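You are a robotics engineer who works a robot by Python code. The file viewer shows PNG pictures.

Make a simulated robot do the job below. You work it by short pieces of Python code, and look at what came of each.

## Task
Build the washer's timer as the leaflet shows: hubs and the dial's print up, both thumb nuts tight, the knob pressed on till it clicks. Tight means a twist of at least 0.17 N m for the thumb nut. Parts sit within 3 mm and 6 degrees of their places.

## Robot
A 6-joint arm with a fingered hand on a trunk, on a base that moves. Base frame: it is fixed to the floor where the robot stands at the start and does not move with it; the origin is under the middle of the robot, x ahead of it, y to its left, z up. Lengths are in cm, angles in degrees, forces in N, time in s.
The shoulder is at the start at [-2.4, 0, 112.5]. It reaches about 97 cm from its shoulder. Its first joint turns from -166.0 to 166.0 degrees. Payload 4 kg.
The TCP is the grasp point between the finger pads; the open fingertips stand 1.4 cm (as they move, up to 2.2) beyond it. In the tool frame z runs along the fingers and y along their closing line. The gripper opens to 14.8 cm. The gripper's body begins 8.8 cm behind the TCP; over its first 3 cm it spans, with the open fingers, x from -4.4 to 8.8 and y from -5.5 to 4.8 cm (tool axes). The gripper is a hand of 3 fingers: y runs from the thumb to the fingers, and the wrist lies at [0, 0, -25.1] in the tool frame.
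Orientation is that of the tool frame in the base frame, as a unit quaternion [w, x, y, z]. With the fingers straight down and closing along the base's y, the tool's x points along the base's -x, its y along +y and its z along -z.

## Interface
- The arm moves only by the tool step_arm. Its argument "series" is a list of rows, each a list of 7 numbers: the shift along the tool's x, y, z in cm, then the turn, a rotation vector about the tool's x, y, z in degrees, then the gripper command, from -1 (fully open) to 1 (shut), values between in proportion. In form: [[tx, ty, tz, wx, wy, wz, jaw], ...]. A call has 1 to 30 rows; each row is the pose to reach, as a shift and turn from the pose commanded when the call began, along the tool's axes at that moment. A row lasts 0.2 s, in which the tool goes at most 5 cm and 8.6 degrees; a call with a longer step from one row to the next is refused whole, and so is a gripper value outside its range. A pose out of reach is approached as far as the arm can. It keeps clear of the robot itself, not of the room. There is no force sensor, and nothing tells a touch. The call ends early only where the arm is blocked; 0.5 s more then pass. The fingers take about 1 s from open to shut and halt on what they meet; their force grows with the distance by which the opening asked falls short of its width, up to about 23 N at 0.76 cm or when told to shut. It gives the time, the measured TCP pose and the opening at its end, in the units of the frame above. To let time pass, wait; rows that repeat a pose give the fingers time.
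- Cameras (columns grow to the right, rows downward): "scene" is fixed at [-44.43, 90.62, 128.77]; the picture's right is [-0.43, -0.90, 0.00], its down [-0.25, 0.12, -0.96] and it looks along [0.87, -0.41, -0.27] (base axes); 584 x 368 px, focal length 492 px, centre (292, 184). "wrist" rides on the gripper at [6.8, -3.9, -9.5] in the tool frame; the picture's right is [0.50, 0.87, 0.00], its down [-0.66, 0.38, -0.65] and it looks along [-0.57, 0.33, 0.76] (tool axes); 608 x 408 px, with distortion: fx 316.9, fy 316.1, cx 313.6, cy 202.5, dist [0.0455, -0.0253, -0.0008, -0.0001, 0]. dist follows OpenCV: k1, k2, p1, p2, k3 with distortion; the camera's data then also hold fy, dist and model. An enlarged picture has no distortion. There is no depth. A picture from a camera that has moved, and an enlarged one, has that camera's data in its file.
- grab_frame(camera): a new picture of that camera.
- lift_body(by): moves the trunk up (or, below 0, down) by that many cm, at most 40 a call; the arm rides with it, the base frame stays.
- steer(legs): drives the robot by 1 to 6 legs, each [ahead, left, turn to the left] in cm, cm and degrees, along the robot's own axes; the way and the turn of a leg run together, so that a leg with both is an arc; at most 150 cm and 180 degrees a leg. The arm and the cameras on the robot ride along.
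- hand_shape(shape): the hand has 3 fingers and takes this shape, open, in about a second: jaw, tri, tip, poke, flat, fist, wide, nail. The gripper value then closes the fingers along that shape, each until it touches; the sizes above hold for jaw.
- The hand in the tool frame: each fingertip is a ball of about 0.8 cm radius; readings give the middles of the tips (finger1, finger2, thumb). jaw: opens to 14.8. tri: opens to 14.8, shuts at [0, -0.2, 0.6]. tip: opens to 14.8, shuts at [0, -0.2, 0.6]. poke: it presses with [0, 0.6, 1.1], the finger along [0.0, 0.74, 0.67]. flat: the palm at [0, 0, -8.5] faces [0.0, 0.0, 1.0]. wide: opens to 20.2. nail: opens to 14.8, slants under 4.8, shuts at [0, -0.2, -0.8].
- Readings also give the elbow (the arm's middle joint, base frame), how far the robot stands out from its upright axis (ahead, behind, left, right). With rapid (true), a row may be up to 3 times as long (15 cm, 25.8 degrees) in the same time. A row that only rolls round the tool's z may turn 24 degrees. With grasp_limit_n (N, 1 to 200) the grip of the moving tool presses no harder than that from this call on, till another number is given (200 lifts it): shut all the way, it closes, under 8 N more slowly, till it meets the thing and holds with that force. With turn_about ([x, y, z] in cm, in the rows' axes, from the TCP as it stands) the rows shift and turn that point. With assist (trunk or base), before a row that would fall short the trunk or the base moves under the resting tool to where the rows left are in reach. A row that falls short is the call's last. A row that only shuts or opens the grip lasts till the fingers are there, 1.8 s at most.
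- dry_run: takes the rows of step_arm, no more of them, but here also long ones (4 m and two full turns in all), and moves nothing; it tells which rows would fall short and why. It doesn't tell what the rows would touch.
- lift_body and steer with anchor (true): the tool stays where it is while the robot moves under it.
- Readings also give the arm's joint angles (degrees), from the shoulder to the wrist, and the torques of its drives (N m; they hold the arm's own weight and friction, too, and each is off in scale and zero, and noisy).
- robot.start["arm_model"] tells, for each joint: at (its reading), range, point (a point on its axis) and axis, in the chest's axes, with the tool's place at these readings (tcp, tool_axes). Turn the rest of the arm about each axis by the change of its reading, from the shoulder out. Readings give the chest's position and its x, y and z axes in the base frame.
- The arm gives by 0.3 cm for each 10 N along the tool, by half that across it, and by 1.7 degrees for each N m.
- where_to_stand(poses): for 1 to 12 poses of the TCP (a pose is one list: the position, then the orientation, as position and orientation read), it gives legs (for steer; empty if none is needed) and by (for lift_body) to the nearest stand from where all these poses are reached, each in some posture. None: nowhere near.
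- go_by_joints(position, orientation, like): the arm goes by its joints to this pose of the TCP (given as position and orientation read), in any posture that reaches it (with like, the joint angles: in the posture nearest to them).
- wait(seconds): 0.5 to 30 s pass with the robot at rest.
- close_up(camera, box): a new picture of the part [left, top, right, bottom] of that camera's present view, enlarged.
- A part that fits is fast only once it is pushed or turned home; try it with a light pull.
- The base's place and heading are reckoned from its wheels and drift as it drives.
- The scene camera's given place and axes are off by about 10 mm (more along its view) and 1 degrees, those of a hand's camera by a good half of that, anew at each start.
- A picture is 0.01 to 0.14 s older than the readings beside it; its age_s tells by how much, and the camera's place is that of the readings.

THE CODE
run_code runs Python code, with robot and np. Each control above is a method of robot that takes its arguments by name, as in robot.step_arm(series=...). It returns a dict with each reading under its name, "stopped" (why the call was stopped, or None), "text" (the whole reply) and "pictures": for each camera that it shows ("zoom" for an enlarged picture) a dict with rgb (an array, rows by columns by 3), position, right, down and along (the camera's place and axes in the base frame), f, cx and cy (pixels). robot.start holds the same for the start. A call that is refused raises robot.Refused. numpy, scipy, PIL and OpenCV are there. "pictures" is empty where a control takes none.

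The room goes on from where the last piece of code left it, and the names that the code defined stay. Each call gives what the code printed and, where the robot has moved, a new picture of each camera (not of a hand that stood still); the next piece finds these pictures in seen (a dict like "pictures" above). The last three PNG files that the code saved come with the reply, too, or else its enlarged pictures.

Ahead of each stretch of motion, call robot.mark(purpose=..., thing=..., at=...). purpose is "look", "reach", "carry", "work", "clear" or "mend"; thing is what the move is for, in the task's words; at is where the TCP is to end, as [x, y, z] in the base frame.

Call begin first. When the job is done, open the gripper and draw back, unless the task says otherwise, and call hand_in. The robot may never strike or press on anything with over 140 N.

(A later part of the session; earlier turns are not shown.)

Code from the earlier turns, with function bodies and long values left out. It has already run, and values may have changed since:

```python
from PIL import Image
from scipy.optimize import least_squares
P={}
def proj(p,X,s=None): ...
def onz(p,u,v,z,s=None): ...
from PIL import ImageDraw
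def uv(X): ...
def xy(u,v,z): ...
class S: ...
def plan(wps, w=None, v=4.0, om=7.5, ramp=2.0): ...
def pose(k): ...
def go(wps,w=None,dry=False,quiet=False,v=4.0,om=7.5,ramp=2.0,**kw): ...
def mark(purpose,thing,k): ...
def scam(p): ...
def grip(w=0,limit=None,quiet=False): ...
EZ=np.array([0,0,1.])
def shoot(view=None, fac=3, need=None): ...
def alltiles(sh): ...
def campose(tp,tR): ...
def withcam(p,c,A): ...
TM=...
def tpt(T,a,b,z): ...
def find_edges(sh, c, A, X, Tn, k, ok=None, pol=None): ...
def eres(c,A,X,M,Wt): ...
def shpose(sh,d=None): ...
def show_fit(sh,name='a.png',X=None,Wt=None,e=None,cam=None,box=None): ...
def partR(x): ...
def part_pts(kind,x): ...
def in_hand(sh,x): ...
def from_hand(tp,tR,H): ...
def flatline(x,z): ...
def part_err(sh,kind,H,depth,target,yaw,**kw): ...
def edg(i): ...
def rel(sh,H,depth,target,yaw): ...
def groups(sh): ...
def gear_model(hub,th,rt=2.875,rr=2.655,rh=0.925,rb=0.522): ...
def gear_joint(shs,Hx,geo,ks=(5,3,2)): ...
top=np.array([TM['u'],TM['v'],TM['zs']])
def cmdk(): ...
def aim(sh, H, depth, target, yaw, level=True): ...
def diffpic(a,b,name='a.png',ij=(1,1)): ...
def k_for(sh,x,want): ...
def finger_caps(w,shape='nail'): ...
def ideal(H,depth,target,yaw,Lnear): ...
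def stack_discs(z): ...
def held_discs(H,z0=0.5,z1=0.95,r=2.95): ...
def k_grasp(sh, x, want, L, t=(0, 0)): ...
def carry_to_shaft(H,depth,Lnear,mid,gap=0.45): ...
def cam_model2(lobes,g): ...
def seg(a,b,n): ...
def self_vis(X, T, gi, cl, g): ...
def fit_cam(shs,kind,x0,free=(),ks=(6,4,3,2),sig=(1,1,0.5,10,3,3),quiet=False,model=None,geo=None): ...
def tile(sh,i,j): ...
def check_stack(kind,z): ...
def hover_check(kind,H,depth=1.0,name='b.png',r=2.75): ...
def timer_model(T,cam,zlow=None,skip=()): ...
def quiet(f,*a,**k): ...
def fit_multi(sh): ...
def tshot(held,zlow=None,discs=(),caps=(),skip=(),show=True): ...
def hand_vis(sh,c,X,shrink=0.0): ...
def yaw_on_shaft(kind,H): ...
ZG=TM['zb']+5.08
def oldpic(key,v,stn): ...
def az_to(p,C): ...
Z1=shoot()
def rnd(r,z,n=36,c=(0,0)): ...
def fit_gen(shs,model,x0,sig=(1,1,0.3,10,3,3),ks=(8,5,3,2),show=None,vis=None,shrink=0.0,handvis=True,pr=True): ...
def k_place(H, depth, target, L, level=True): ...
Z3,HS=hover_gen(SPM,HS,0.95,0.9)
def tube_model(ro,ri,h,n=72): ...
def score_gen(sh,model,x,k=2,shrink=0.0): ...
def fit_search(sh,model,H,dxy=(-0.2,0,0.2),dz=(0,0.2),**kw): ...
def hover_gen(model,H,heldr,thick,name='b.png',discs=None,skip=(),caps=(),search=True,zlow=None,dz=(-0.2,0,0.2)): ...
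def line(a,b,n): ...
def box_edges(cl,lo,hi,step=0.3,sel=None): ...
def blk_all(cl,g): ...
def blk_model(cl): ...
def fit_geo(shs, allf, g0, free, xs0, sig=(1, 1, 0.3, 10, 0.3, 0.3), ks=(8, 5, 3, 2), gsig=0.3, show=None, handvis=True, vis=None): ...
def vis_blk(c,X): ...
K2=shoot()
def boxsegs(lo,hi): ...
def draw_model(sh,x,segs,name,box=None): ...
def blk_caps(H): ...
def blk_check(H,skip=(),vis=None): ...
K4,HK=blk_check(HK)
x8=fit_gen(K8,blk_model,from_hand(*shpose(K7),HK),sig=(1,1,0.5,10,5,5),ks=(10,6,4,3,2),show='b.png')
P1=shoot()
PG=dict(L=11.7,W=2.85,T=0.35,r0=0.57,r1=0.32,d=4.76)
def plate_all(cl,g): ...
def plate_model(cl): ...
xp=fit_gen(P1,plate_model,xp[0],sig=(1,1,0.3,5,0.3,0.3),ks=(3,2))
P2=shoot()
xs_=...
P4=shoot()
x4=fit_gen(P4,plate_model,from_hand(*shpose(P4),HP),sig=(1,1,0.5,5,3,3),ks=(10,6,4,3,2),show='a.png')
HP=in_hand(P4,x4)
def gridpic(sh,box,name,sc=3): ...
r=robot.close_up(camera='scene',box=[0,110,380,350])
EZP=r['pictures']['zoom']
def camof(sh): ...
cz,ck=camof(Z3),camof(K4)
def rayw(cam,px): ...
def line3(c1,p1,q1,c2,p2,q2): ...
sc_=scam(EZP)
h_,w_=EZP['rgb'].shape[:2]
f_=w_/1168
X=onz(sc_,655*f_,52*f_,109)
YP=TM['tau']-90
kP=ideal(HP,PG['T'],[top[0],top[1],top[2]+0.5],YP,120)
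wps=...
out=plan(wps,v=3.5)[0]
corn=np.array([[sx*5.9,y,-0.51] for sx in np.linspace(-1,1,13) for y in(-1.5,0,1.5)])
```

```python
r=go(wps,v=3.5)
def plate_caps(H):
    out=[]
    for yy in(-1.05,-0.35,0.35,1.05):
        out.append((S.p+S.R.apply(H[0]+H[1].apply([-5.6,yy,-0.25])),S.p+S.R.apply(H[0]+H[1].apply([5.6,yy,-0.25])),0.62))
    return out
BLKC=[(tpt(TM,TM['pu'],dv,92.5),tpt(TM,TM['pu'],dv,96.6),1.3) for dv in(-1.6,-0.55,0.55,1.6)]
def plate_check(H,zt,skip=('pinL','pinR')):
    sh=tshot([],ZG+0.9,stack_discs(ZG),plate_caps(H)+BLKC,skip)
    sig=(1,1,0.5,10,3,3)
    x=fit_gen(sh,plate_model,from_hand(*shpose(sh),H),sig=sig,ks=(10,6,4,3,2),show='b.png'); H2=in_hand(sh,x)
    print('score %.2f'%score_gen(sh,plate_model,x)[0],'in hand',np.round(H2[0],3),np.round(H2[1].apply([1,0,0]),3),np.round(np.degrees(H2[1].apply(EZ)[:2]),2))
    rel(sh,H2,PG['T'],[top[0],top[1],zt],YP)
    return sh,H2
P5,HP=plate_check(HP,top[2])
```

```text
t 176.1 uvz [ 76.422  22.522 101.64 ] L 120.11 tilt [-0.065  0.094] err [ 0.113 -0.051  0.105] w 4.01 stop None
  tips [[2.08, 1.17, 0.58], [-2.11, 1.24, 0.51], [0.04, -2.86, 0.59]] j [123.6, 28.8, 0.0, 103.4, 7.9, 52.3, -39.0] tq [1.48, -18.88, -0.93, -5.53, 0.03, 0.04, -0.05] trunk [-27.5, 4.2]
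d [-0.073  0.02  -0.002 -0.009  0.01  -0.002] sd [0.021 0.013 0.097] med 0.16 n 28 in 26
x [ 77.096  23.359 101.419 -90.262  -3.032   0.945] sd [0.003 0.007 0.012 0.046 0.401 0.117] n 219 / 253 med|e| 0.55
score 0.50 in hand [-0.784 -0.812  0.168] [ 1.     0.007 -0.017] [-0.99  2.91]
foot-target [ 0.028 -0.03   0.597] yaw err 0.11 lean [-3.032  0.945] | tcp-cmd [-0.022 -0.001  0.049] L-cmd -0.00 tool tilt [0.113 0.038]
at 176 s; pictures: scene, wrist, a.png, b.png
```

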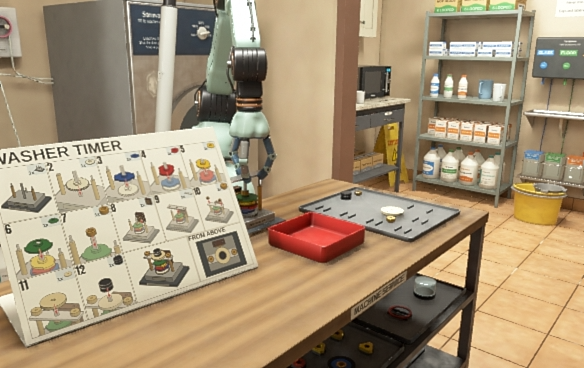

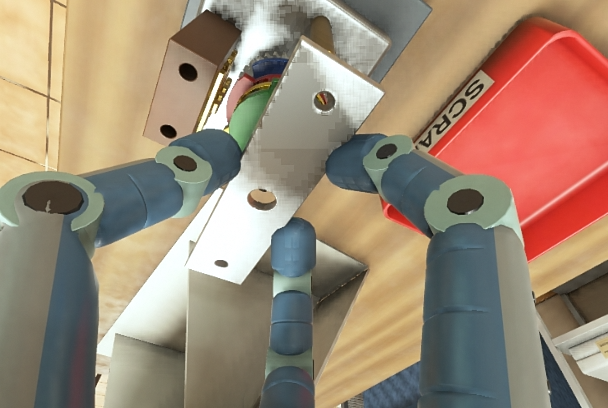

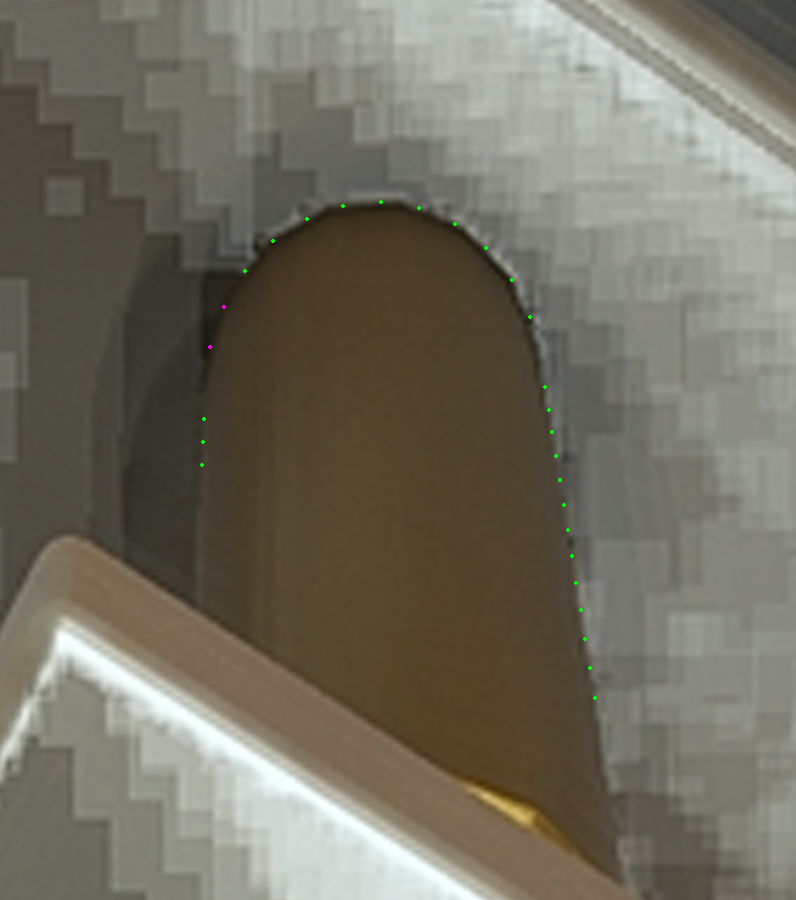

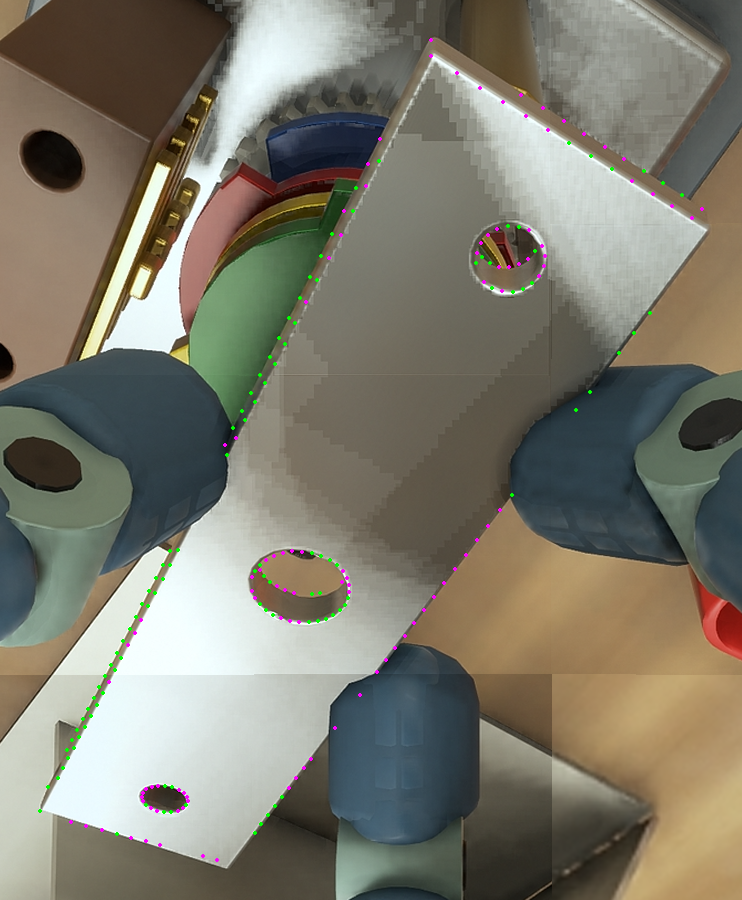

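```python
print([k for k in P5.keys()])
PG.update(b=0.05,ch=0.05)
def plate_all(cl,g):
    X,T,v,cre=box_edges(cl,[-g['L']/2,-g['W']/2,-g['T']+0.015],[g['L']/2,g['W']/2,-0.015],step=(40,12,1))
    Xs=[X];Ts=[T];vs=[v&~cre]
    for cx,rr,n in[(0,g['r0'],40),(g['d'],g['r1'],28),(-g['d'],g['r1'],28)]:
        C=np.array([cx,0]); 
        # near half of the mouth hides the bore: its edge is sharp
        a,b=rnd(rr+g['ch']*0.3,-g['b']*0.3,n,(cx,0)); dirc=(cl[:2]-C)/np.linalg.norm(cl[:2]-C); near=(a[:,:2]-C)@dirc>0.15*rr
        Xs.append(a);Ts.append(b);vs.append(near)
        a,b=rnd(rr,-g['T']+g['b'],n,(cx,0)); Y=a+(cl-a)*(g['T']-g['b'])/(cl[2]+g['T']); Xs.append(a);Ts.append(b);vs.append(np.linalg.norm(Y[:,:2]-C,axis=1)<rr-0.03)
    return np.vstack(Xs),np.vstack(Ts),np.concatenate(vs)
x5=from_hand(*shpose(P5),HP); x5[4]=0
xs_,gg=fit_geo([P1,P2,P4,P5],plate_all,PG,['L','W','T','r0','r1'],[xp,xs_[1],x4,x5],sig=(1,1,0.3,5,1,1),ks=(6,4,3,2),show=[None,'c.png','a.png','b.png'])
```

```text
['view', 'tiles', 'fac', 'w', 'shape', 'pose', 'cmd', 'held', 'zlow', 'discs', 'caps', 'skip', 'd', 'names', 'out']
[[ 51.555 -17.446  89.66   -0.934   0.567  -0.182]
 [ 51.518 -17.46   89.688  -0.629  -0.167  -0.14 ]
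 [ 51.601 -17.267  92.73   -0.874  -0.684  -0.178]
 [ 77.119  23.377 101.405 -90.274   0.779   0.756]]
{'L': (np.float64(11.876), np.float64(0.008)), 'W': (np.float64(2.95), np.float64(0.005)), 'T': (np.float64(0.521), np.float64(0.011)), 'r0': (np.float64(0.56), np.float64(0.004)), 'r1': (np.float64(0.3), np.float64(0.003))}
at 176 s; pictures: c.png, a.png, b.png
```

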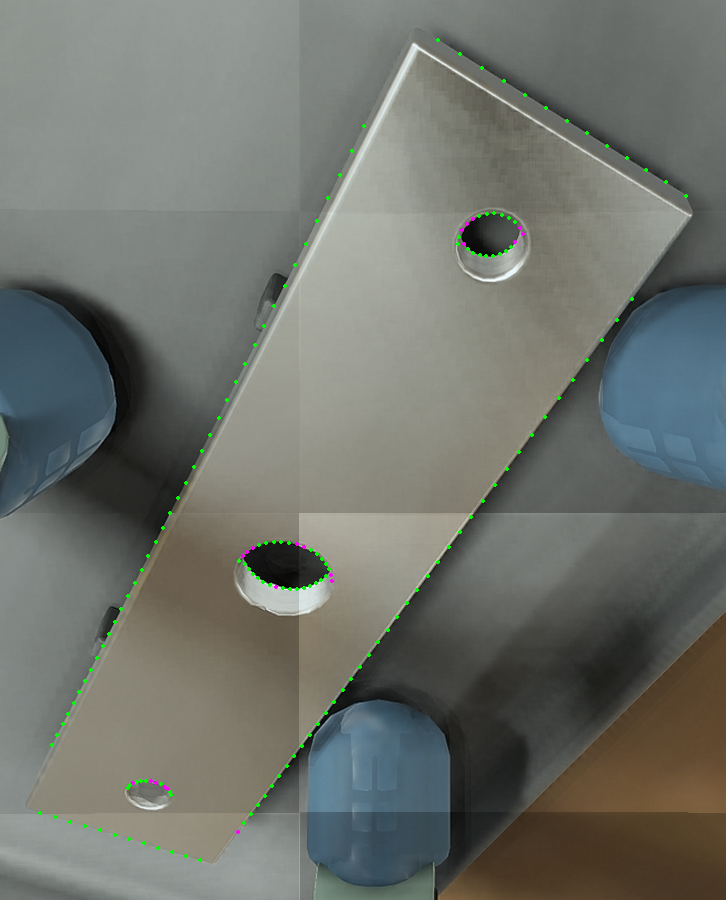

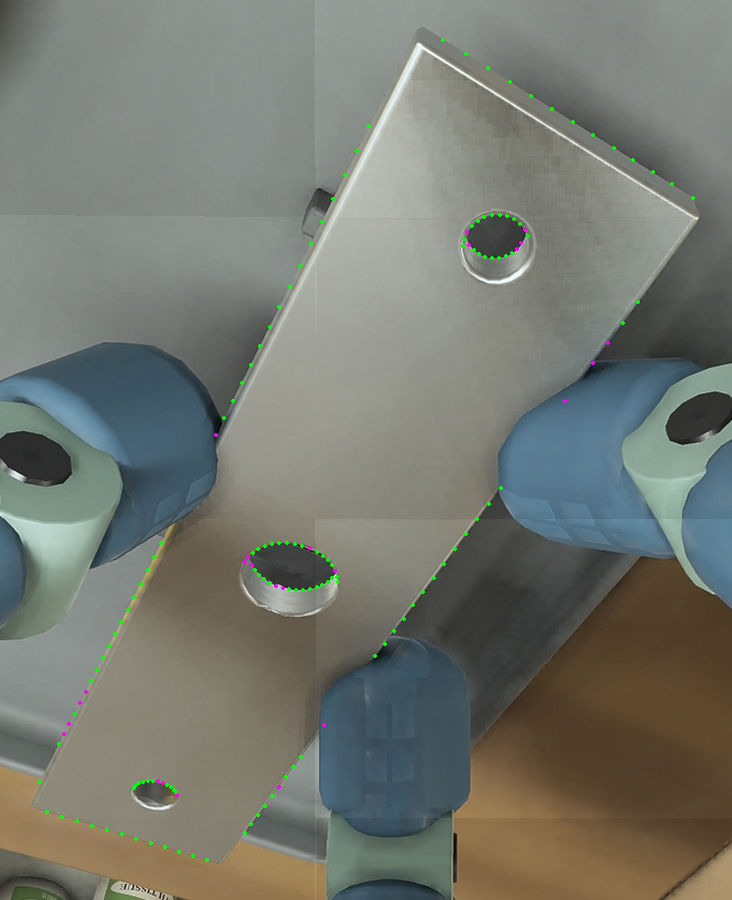

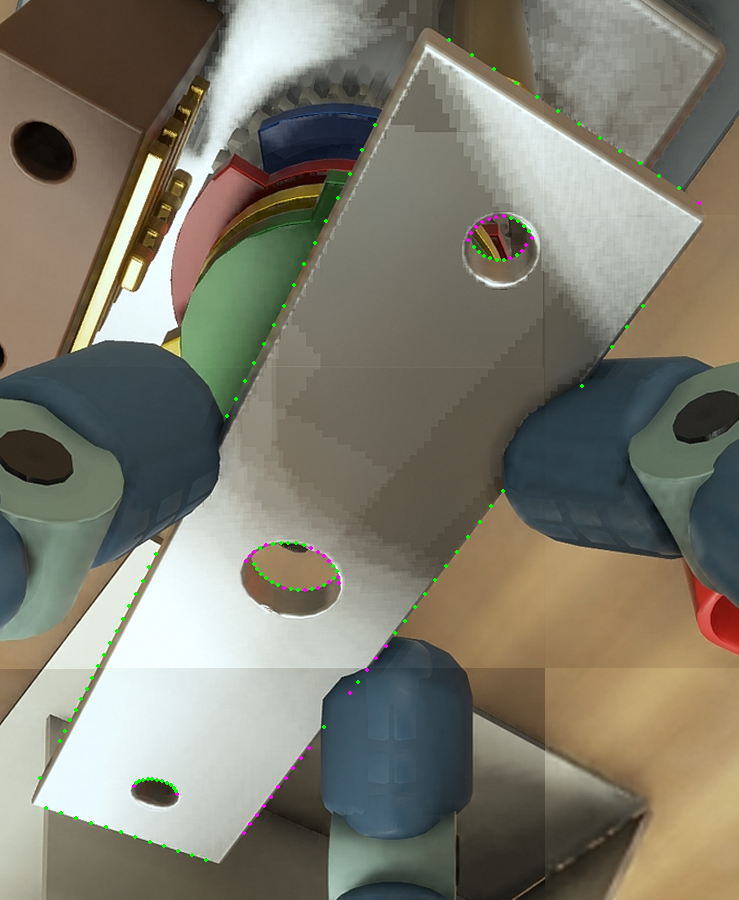

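```python
PG.update(L=11.876,W=2.95,T=0.52,r0=0.56,r1=0.30)
def cyl_edges(c,C,r,z0,z1,foot=True,topr=False,n=14):
    C=np.array([C[0],C[1],0.]); d=c[:2]-C[:2]; a0=np.arctan2(d[1],d[0]); da=np.arccos(min(1,r/np.linalg.norm(d))); out=[]
    for s in(-1,1):
        z=np.linspace(z0+0.1,z1-0.1,n); out.append((np.c_[np.full(n,C[0]+r*np.cos(a0+s*da)),np.full(n,C[1]+r*np.sin(a0+s*da)),z],np.tile(EZ,(n,1))))
    if foot:
        a=a0+np.linspace(-0.85*da,0.85*da,n); out.append((np.c_[C[0]+r*np.cos(a),C[1]+r*np.sin(a),np.full(n,z0)],np.c_[-np.sin(a),np.cos(a),0*a]))
    if topr:
        a=a0+np.pi+np.linspace(-1.2,1.2,n); out.append((np.c_[C[0]+r*np.cos(a),C[1]+r*np.sin(a),np.full(n,z1)],np.c_[-np.sin(a),np.cos(a),0*a]))
    return np.vstack([o[0] for o in out]),np.vstack([o[1] for o in out])
def box_hit(c,X,x,lo,hi):
    R=partR(x).inv(); o=R.apply(c-xy(*x[:3])); D=R.apply(X-c); D=np.where(np.abs(D)<1e-9,1e-9,D)
    t0=(np.array(lo)-o)/D; t1=(np.array(hi)-o)/D; tn=np.minimum(t0,t1).max(1); tf=np.maximum(t0,t1).min(1)
    return (tn<tf)&(tn<0.985)&(tf>0)
def cyl_hit(c,X,C,r,z0,z1):
    hit=np.zeros(len(X),bool)
    for z in np.linspace(z0,z1,max(2,int((z1-z0)/0.15))):
        t=(z-c[2])/(X[:,2]-c[2]); Q=c+(X-c)*t[:,None]; hit|=(t>0)&(t<0.985)&(np.linalg.norm(Q[:,:2]-C[:2],axis=1)<r)
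    return hit
XBLK=x8.copy()
def part_world(model,x,c):
    Xl,Tl=model(partR(x).inv().apply(c-xy(*x[:3]))); return partR(x).apply(Xl)+xy(*x[:3]),partR(x).apply(Tl)
def pose_fit(sh,marks,ks=(6,4,3,2),sig=(0.15,0.15,0.15,0.15,0.15,0.15),show='a.png',d0=None,pr=True):
    d=np.zeros(6) if d0 is None else np.array(d0,float)
    for k in ks:
        c,A=campose(*shpose(sh,d)); X,T,ok=marks(c); ok=ok&hand_vis(sh,c,X)
        M,Wt=find_edges(sh,c,A,X,T,k,ok)
        s=least_squares(lambda y:np.r_[eres(*campose(*shpose(sh,y)),X,M,Wt),y/np.array(sig)],d,loss='soft_l1',f_scale=max(0.4,k/5)); d=s.x
    sh['d']=d; c,A=campose(*shpose(sh)); e=eres(c,A,X,M,Wt); used=Wt>0
    if pr: print('d',np.round(d,3),'n',used.sum(),'/',ok.sum(),'med %.2f'%np.median(np.abs(e[used])),'inl',(np.abs(e[used])<0.6).sum())
    if show: show_fit(sh,show,X,Wt,e,(c,A))
    return d
def marks_plate(xpl):
    def f(c):
        X1,T1=part_world(blk_model,XBLK,c); L_=[(X1,T1)]
        for s in(-1,1): L_.append(cyl_edges(c,tpt(TM,0,s*TM['dp'],0),TM['rp'],TM['zb'],TM['zp'],n=24))
        X=np.vstack([l[0] for l in L_]);T=np.vstack([l[1] for l in L_])
        ok=~box_hit(c,X,xpl,[-6.1,-1.65,-0.7],[6.1,1.65,0.15])&~cyl_hit(c,X,tpt(TM,0,0,0),3.0,TM['zb'],96.5)
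        ok&=~box_hit(c,X,XBLK,[-1.9,-1.7,-4.7],[1.9,-1.02,-1.0])
        return X,T,ok
    return f
def plate_check(H,zt,sh=None):
    if sh is None: sh=shoot(); alltiles(sh)
    sh['d']=np.zeros(6)
    x=fit_gen(sh,plate_model,from_hand(*shpose(sh),H),sig=(1,1,0.5,10,2,2),ks=(8,6,4,3,2),show='b.png'); H2=in_hand(sh,x)
    print('score %.2f'%score_gen(sh,plate_model,x)[0],'in hand',np.round(H2[0],3),np.round(H2[1].apply([1,0,0]),3),np.round(np.degrees(H2[1].apply(EZ)[:2]),2))
    pose_fit(sh,marks_plate(x))
    rel(sh,H2,PG['T'],[top[0],top[1],zt],YP)
    return sh,H2
HP=in_hand(P5,xs_[3])
P5,HP=plate_check(HP,top[2],P5)
```

```text
x [ 77.18   23.333 101.407 -90.281   0.687   0.76 ] sd [0.004 0.005 0.009 0.039 0.368 0.078] n 156 / 174 med|e| 0.24
score 0.74 in hand [-0.803 -0.834  0.182] [ 1.     0.007 -0.014] [-0.8  -0.82]
d [-0.076  0.011 -0.001  0.058 -0.021  0.005] n 156 / 159 med 0.29 inl 119
foot-target [ 0.012 -0.016  0.574] yaw err 0.12 lean [0.647 0.713] | tcp-cmd [-0.029 -0.008  0.05 ] L-cmd 0.00 tool tilt [0.166 0.089]
at 176 s; pictures: b.png, a.png
```

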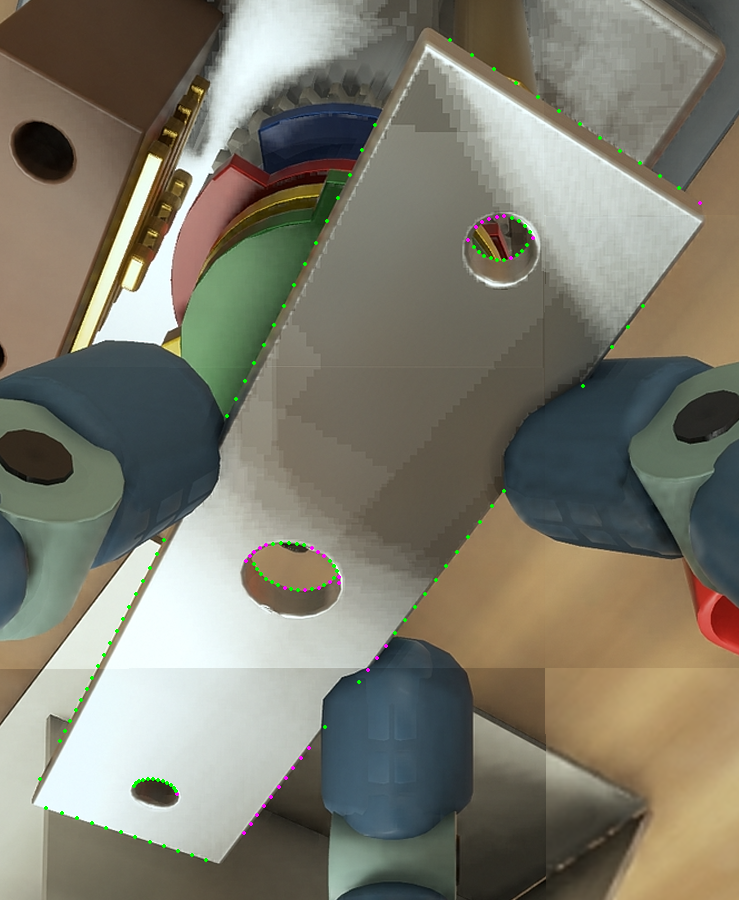

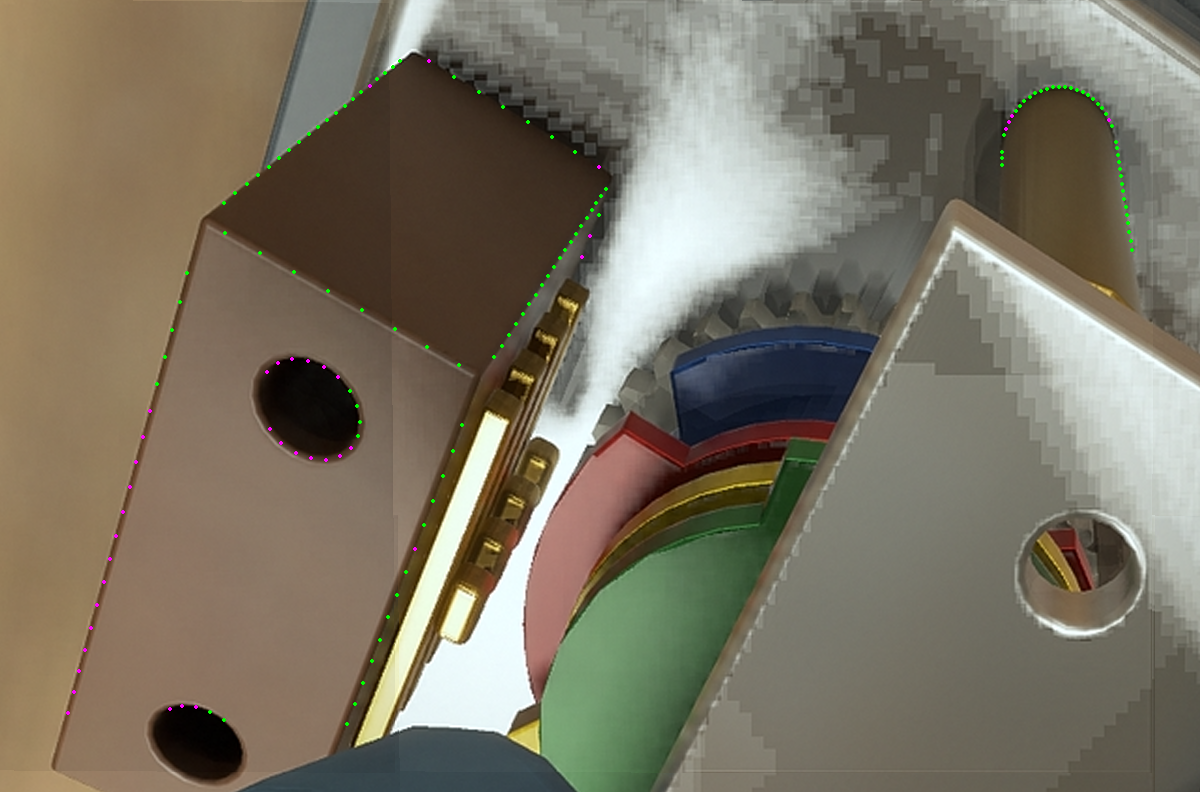

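```python
k=aim(P5,HP,PG['T'],[top[0],top[1],TM['zt']+0.2],YP,level=False); k[1]-=0.03; print(k,cmdk())
r=go([k],v=0.3,om=2.0)
P6,HP=plate_check(HP,TM['zt'])
```

```text
[ 76.295  22.56  100.207 120.029  -0.021   0.095] [ 76.308  22.573 101.535 120.147  -0.023   0.097]
t 177.8 uvz [ 76.388  22.545 100.29 ] L 120.11 tilt [-0.065  0.094] err [ 0.093 -0.015  0.083] w 4.01 stop None
  tips [[2.08, 1.17, 0.58], [-2.11, 1.24, 0.51], [0.04, -2.86, 0.59]] j [123.5, 29.9, 0.0, 104.1, 8.1, 50.4, -39.3] tq [2.21, -18.65, -1.07, -5.46, 0.05, -0.03, -0.11] trunk [-27.5, 4.2]
x [ 77.112  23.459 100.056 -90.238   0.438   0.628] sd [0.004 0.005 0.01  0.048 0.333 0.083] n 151 / 174 med|e| 0.29
score 0.70 in hand [-0.796 -0.83   0.18 ] [ 1.     0.008 -0.013] [-0.76 -0.47]
d [ 0.023  0.009  0.018 -0.021 -0.068 -0.002] n 140 / 143 med 0.29 inl 108
foot-target [0.039 0.073 0.195] yaw err 0.15 lean [0.382 0.672] | tcp-cmd [0.014 0.1   0.045] L-cmd 0.18 tool tilt [0.088 0.09 ]
at 178 s; pictures: scene, wrist, b.png, a.png
```

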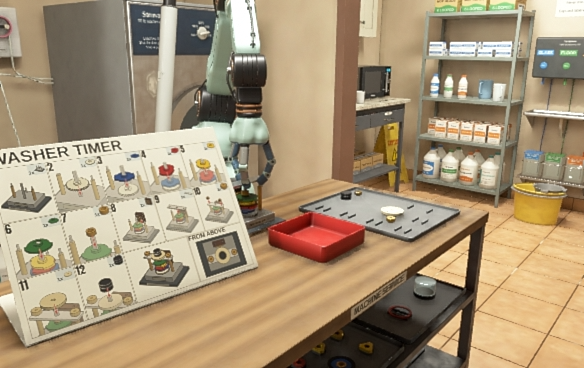

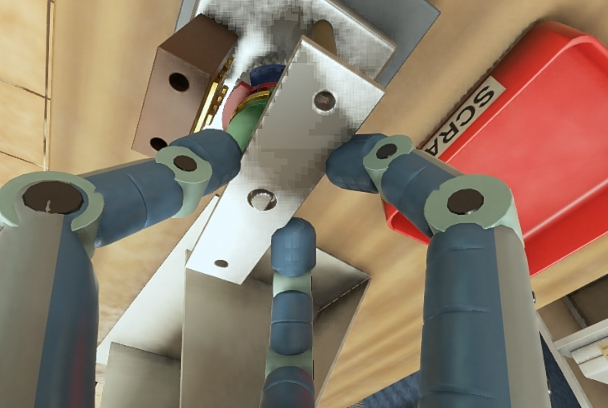

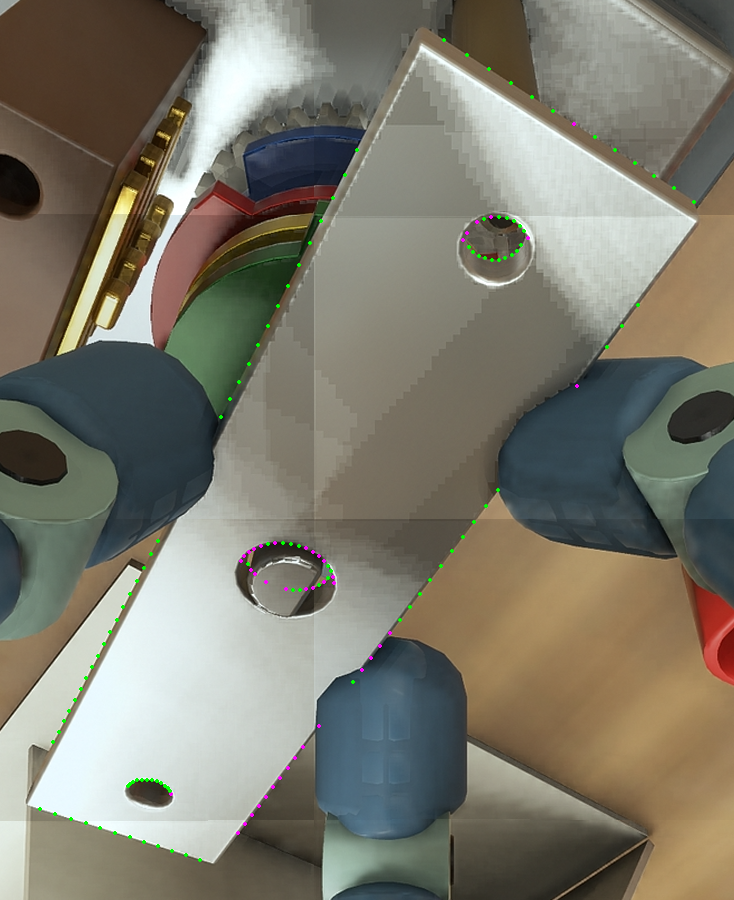

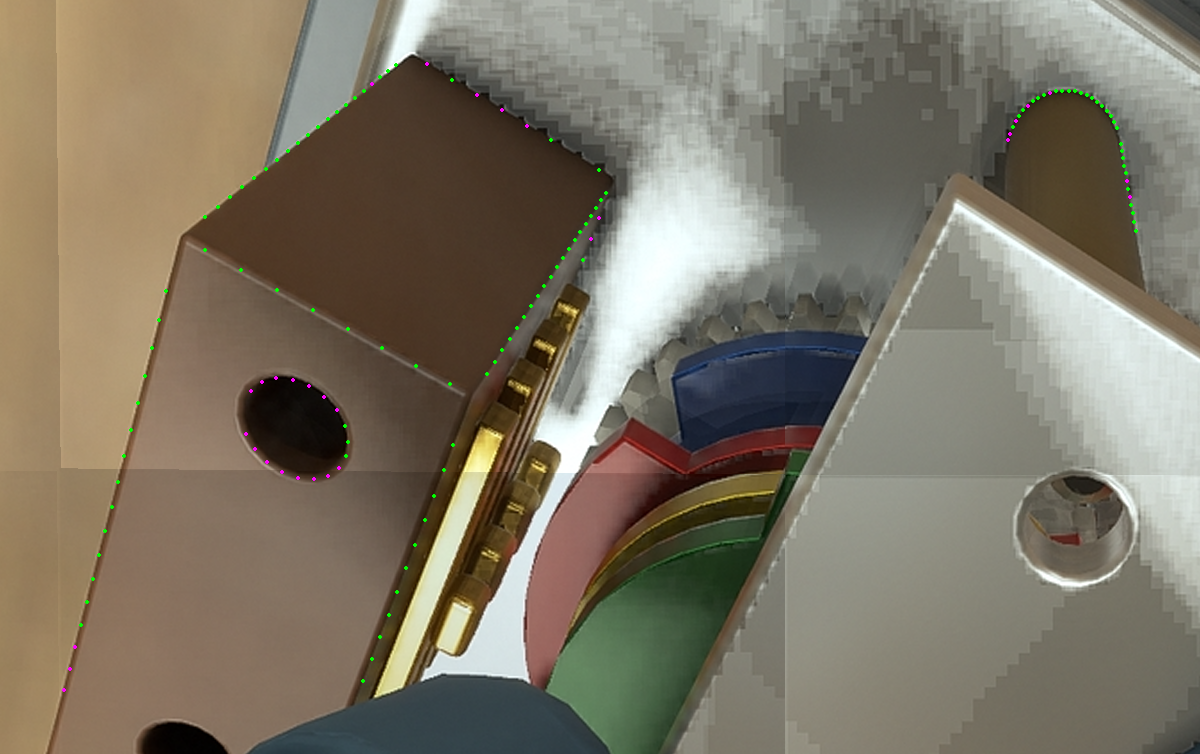

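```python
k=aim(P6,HP,PG['T'],[top[0],top[1],TM['zp']+0.03],YP,level=False); print(k,cmdk())
km=k.copy(); km[2]=cmdk()[2]-0.3
r=go([km,k],v=0.3,om=2.0)
P7,HP=plate_check(HP,TM['zp'])
```

```text
[ 76.254  22.49   98.569 119.876  -0.019   0.094] [ 76.295  22.56  100.207 120.029  -0.021   0.095]
t 179.6 uvz [76.368 22.521 98.58 ] L 119.79 tilt [0.03  0.159] err [0.114 0.031 0.011] w 4.01 stop None
  tips [[2.08, 1.17, 0.58], [-2.11, 1.24, 0.51], [0.04, -2.86, 0.59]] j [123.1, 31.3, 0.0, 105.1, 8.4, 48.0, -39.0] tq [2.2, -18.46, -0.69, -5.08, 0.09, 0.0, -0.09] trunk [-27.5, 4.2]
x [ 77.178  23.429  98.374 -90.762   0.893   0.383] sd [0.004 0.005 0.01  0.039 0.37  0.093] n 144 / 174 med|e| 0.27
score 0.66 in hand [-0.802 -0.834  0.179] [ 1.     0.007 -0.01 ] [-0.56 -0.87]
d [-0.033 -0.07   0.001  0.004 -0.174  0.085] n 121 / 122 med 0.20 inl 92
foot-target [ 0.02  -0.008 -0.03 ] yaw err -0.28 lean [0.728 0.441] | tcp-cmd [ 0.029  0.089 -0.017] L-cmd -0.16 tool tilt [0.146 0.111]
at 180 s; pictures: scene, wrist, b.png, a.png
```

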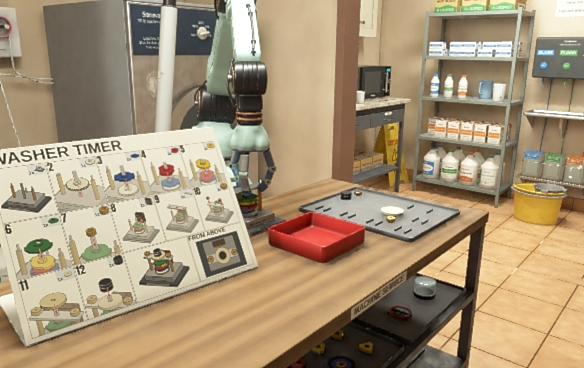

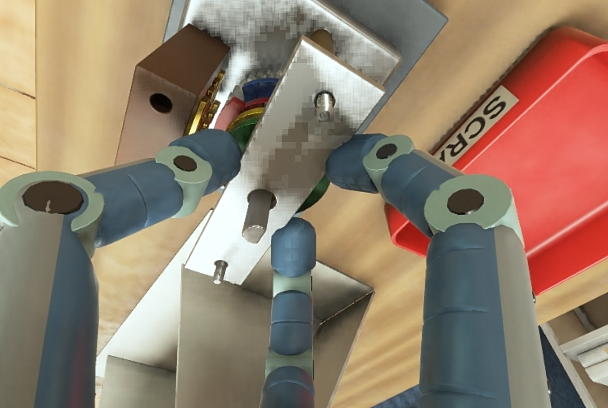

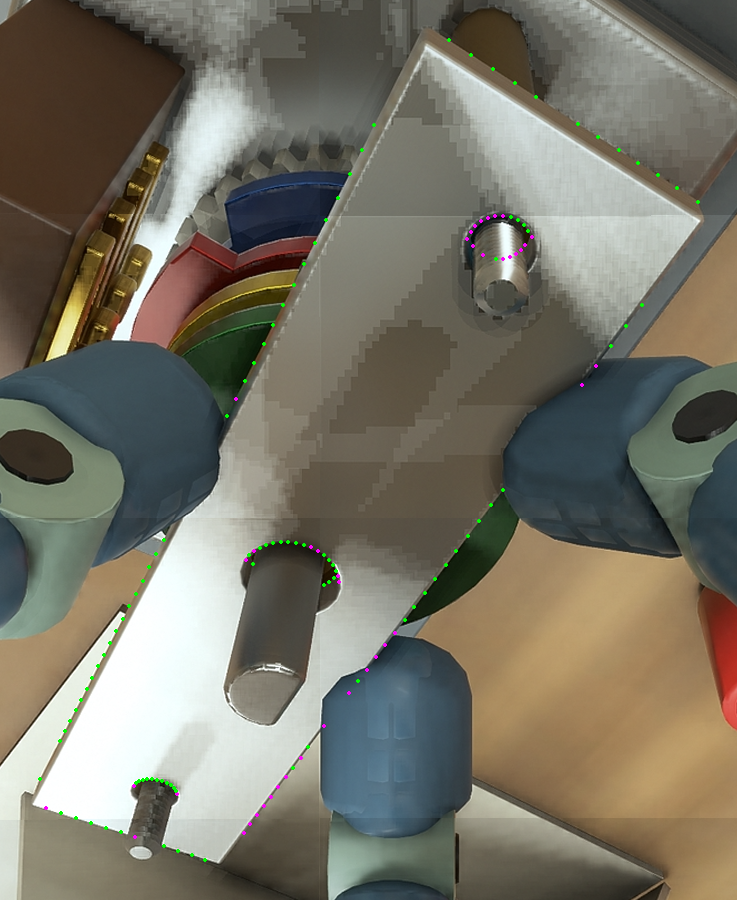

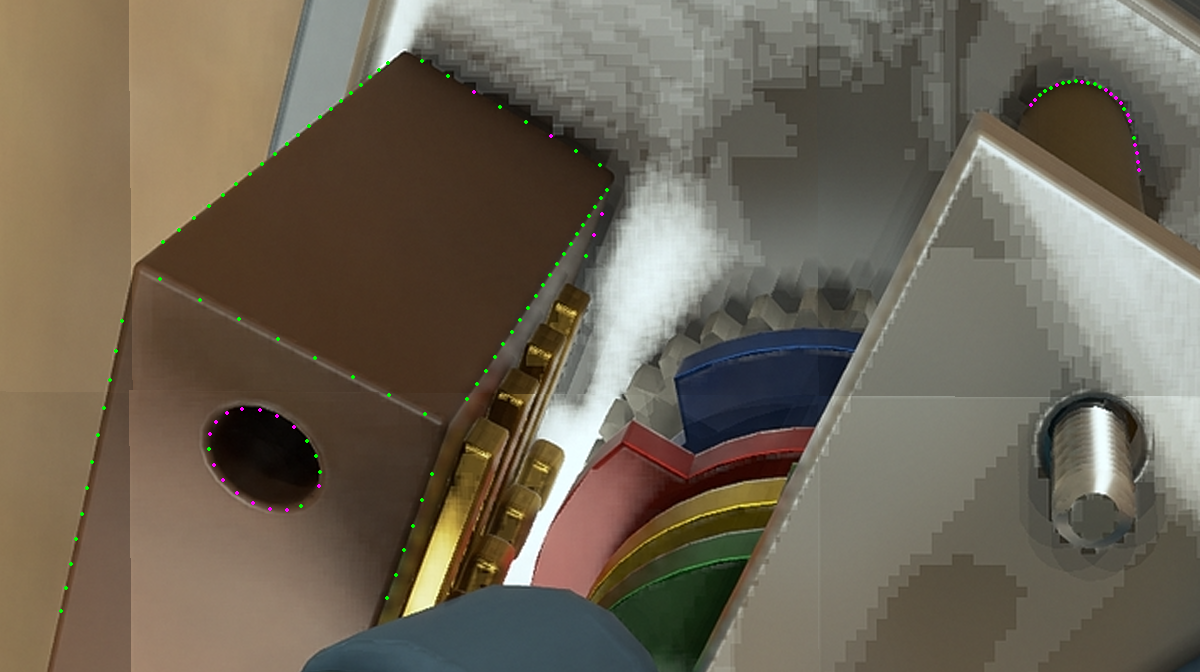

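```python
k0=cmdk()
mark('clear','bridge plate',[k0[0],k0[1],102.5,k0[3],0,0])
r=grip(5.1)
P8,H8=plate_check(HP,TM['zp']); XPL=from_hand(*shpose(P8),H8); print(XPL)
z=robot.close_up(camera='scene',box=[205,120,302,215])['pictures']['zoom']; Image.fromarray(z['rgb']).resize((z['rgb'].shape[1]*2,z['rgb'].shape[0]*2),Image.BICUBIC).save('c.png'); SZ=z
```

```text
t 180.9 uvz [76.368 22.521 98.58 ] L 119.79 tilt [0.03  0.159] err [0.114 0.031 0.011] w 4.96 stop None
  tips [[2.78, 1.62, 0.58], [-2.77, 1.59, 0.55], [-0.01, -3.3, 0.61]] j [123.1, 31.3, 0.0, 105.1, 8.4, 48.0, -39.0] tq [1.44, -18.61, -0.83, -5.51, 0.11, 0.07, -0.11] trunk [-27.5, 4.2]
x [ 77.172  23.473  98.209 -91.295  -0.909  -1.113] sd [0.005 0.007 0.015 0.053 0.506 0.125] n 147 / 177 med|e| 0.54
score 0.44 in hand [-0.848 -0.818  0.345] [1.    0.016 0.017] [0.95 0.92]
d [-0.037 -0.073  0.    -0.009 -0.153  0.036] n 115 / 118 med 0.25 inl 88
foot-target [ 0.026  0.048 -0.196] yaw err -0.85 lean [-1.048 -1.051] | tcp-cmd [ 0.034  0.086 -0.017] L-cmd -0.21 tool tilt [0.125 0.111]
[ 77.112  23.419  98.21  -91.247  -1.048  -1.051]
at 181 s; pictures: scene, wrist, b.png, a.png, c.png
```

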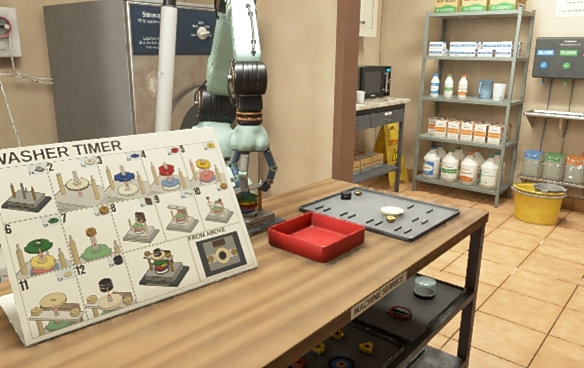

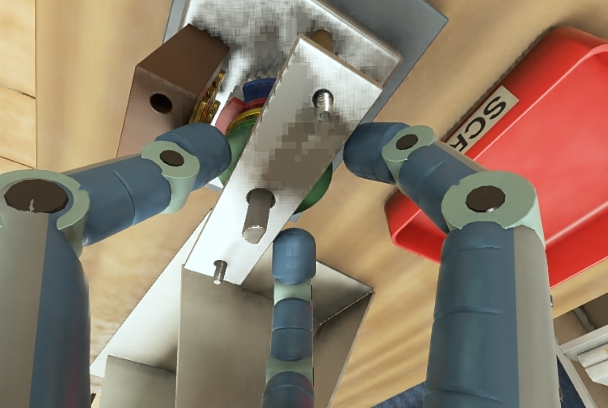

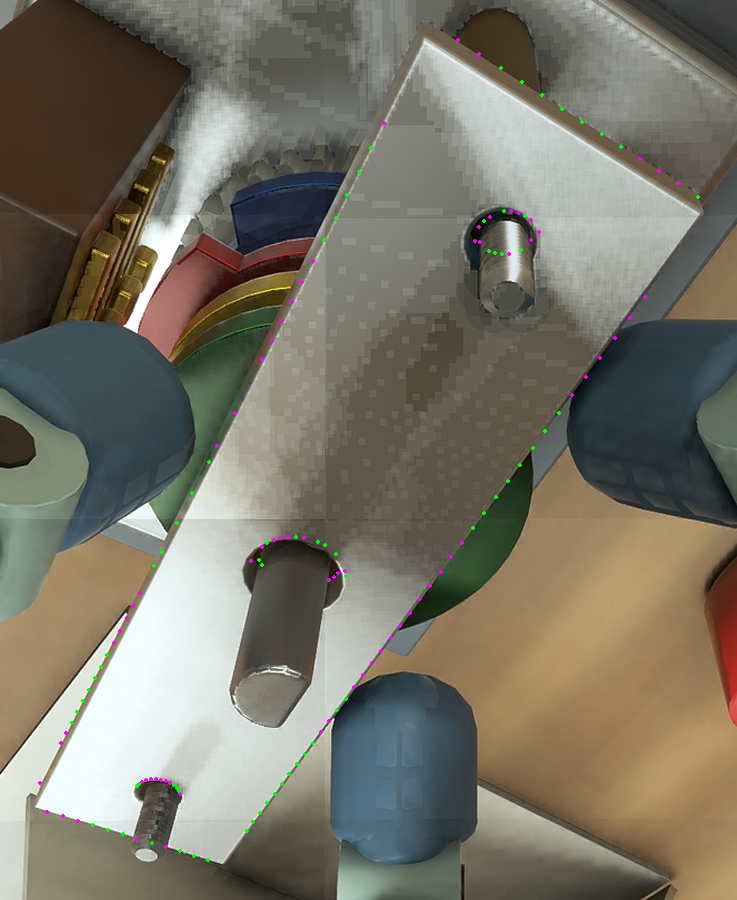

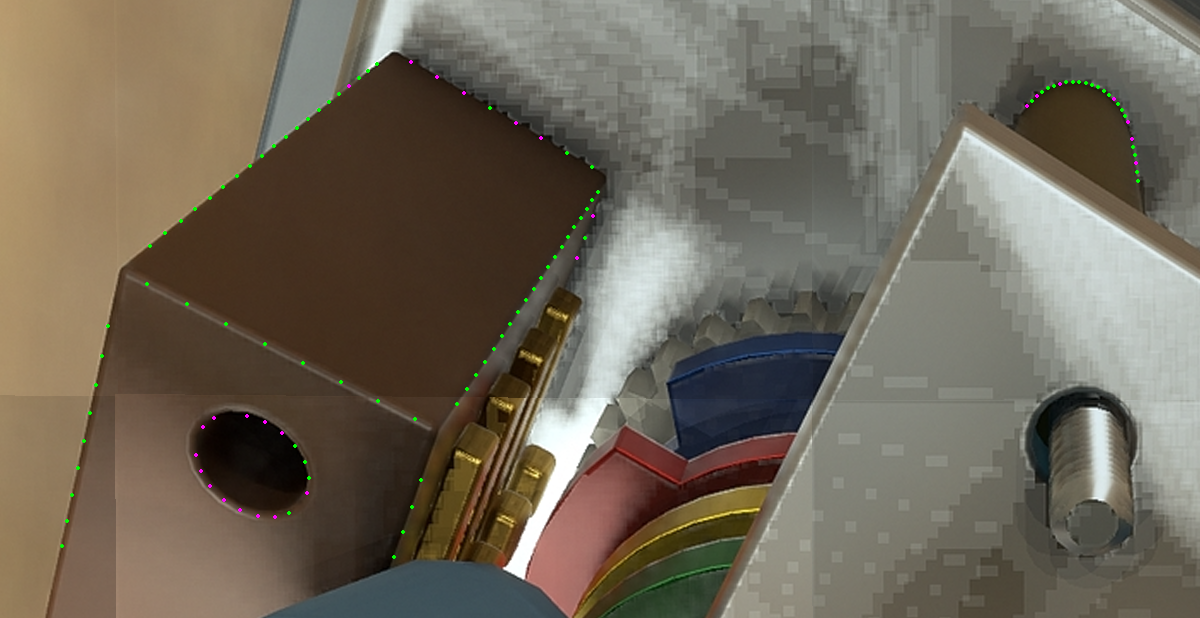

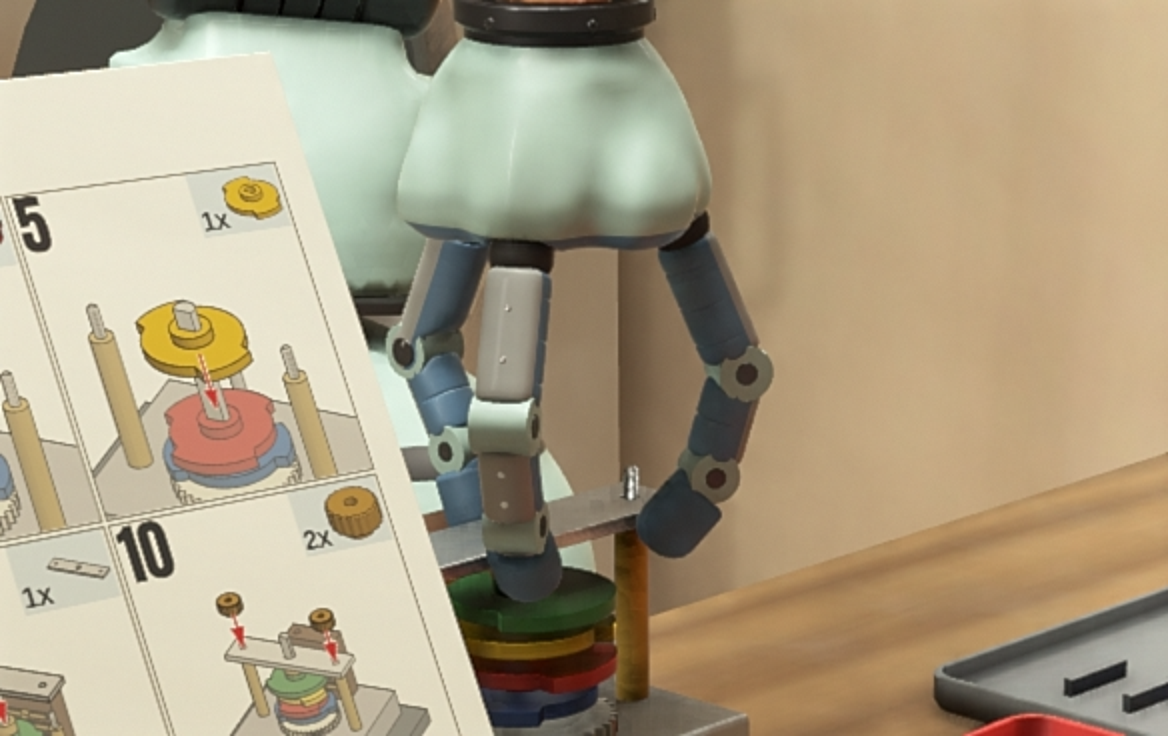

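```python
def vis_studs(c,X):
    ok=~cyl_hit(c,X,tpt(TM,0,0,0),0.56,97.8,100.35)
    for s in(-1,1): ok&=~cyl_hit(c,X,tpt(TM,0,s*TM['dp'],0),0.31,97.8,99.4)
    return ok
for sh in(P7,P8):
    x=fit_gen(sh,plate_model,[top[0],top[1],98.39,-90.8,0,0],sig=(0.3,0.3,0.1,2,0.3,0.3),ks=(6,4,3,2),vis=vis_studs,show='a.png')
XPL=x
for n in['K1','K2','K3','Z1','Z2','P1','Y1','G1']:
    sh=globals()[n]; cam=camof(sh); print(n,np.round(proj(cam,np.array([xy(52.6,-3.25,89.5),xy(71.4,-17.55,89.5),xy(72.25,-12.5,89.7),xy(55.2,-8.65,89.8)]))).tolist(),len(sh['tiles']))
def crop(sh,C,name,half=2.2):
    cam=camof(sh); q=proj(cam,xy(*C)[None])[0]; s=316*half/np.linalg.norm(xy(*C)-cam['position'])
    box=[max(0,q[0]-s),max(0,q[1]-s),min(608,q[0]+s),min(408,q[1]+s)]
    show_fit(sh,name,xy(*C)[None],np.zeros(1),np.zeros(1),campose(*shpose(sh)),box); return Image.open(name).convert('RGB')
ims=[crop(K2,(52.6,-3.25,89.4),'t.png').resize((600,600)),crop(Z1,(71.4,-17.55,89.4),'t.png').resize((600,600))]
ims+=[Image.fromarray(P[k]['rgb']).resize((600,403)) for k in P if 'nut' in k][:4]
W_=Image.new('RGB',(1800,1200))
for i,im in enumerate(ims): W_.paste(im,(i%3*600,i//3*600))
W_.save('b.png')
```

```text
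x [ 77.119  23.378  98.374 -90.708   0.293   0.432] sd [0.003 0.006 0.011 0.042 0.36  0.097] n 129 / 174 med|e| 0.26
x [ 77.091  23.355  98.402 -90.55   -0.023   0.426] sd [0.003 0.007 0.016 0.041 0.244 0.13 ] n 106 / 175 med|e| 0.12
K1 [[363.0, 187.0], [780.0, 37.0], [755.0, -32.0], [451.0, 192.0]] 16
K2 [[369.0, 222.0], [800.0, 79.0], [771.0, 15.0], [466.0, 228.0]] 16
K3 [[369.0, 223.0], [799.0, 78.0], [767.0, 15.0], [467.0, 229.0]] 16
Z1 [[348.0, 340.0], [36.0, 87.0], [33.0, 186.0], [345.0, 301.0]] 16
Z2 [[350.0, 385.0], [-43.0, 126.0], [-29.0, 237.0], [347.0, 350.0]] 16
P1 [[-91.0, -65.0], [-5959.0, 12762.0], [-315357.0, 1431215.0], [71.0, -70.0]] 16
Y1 [[222.0, 251.0], [181.0, 168.0], [-187.0, 147.0], [147.0, 200.0]] 16
G1 [[265.0, 331.0], [454.0, -41.0], [283.0, -8.0], [324.0, 304.0]] 4
at 181 s; pictures: a.png, t.png, b.png
```

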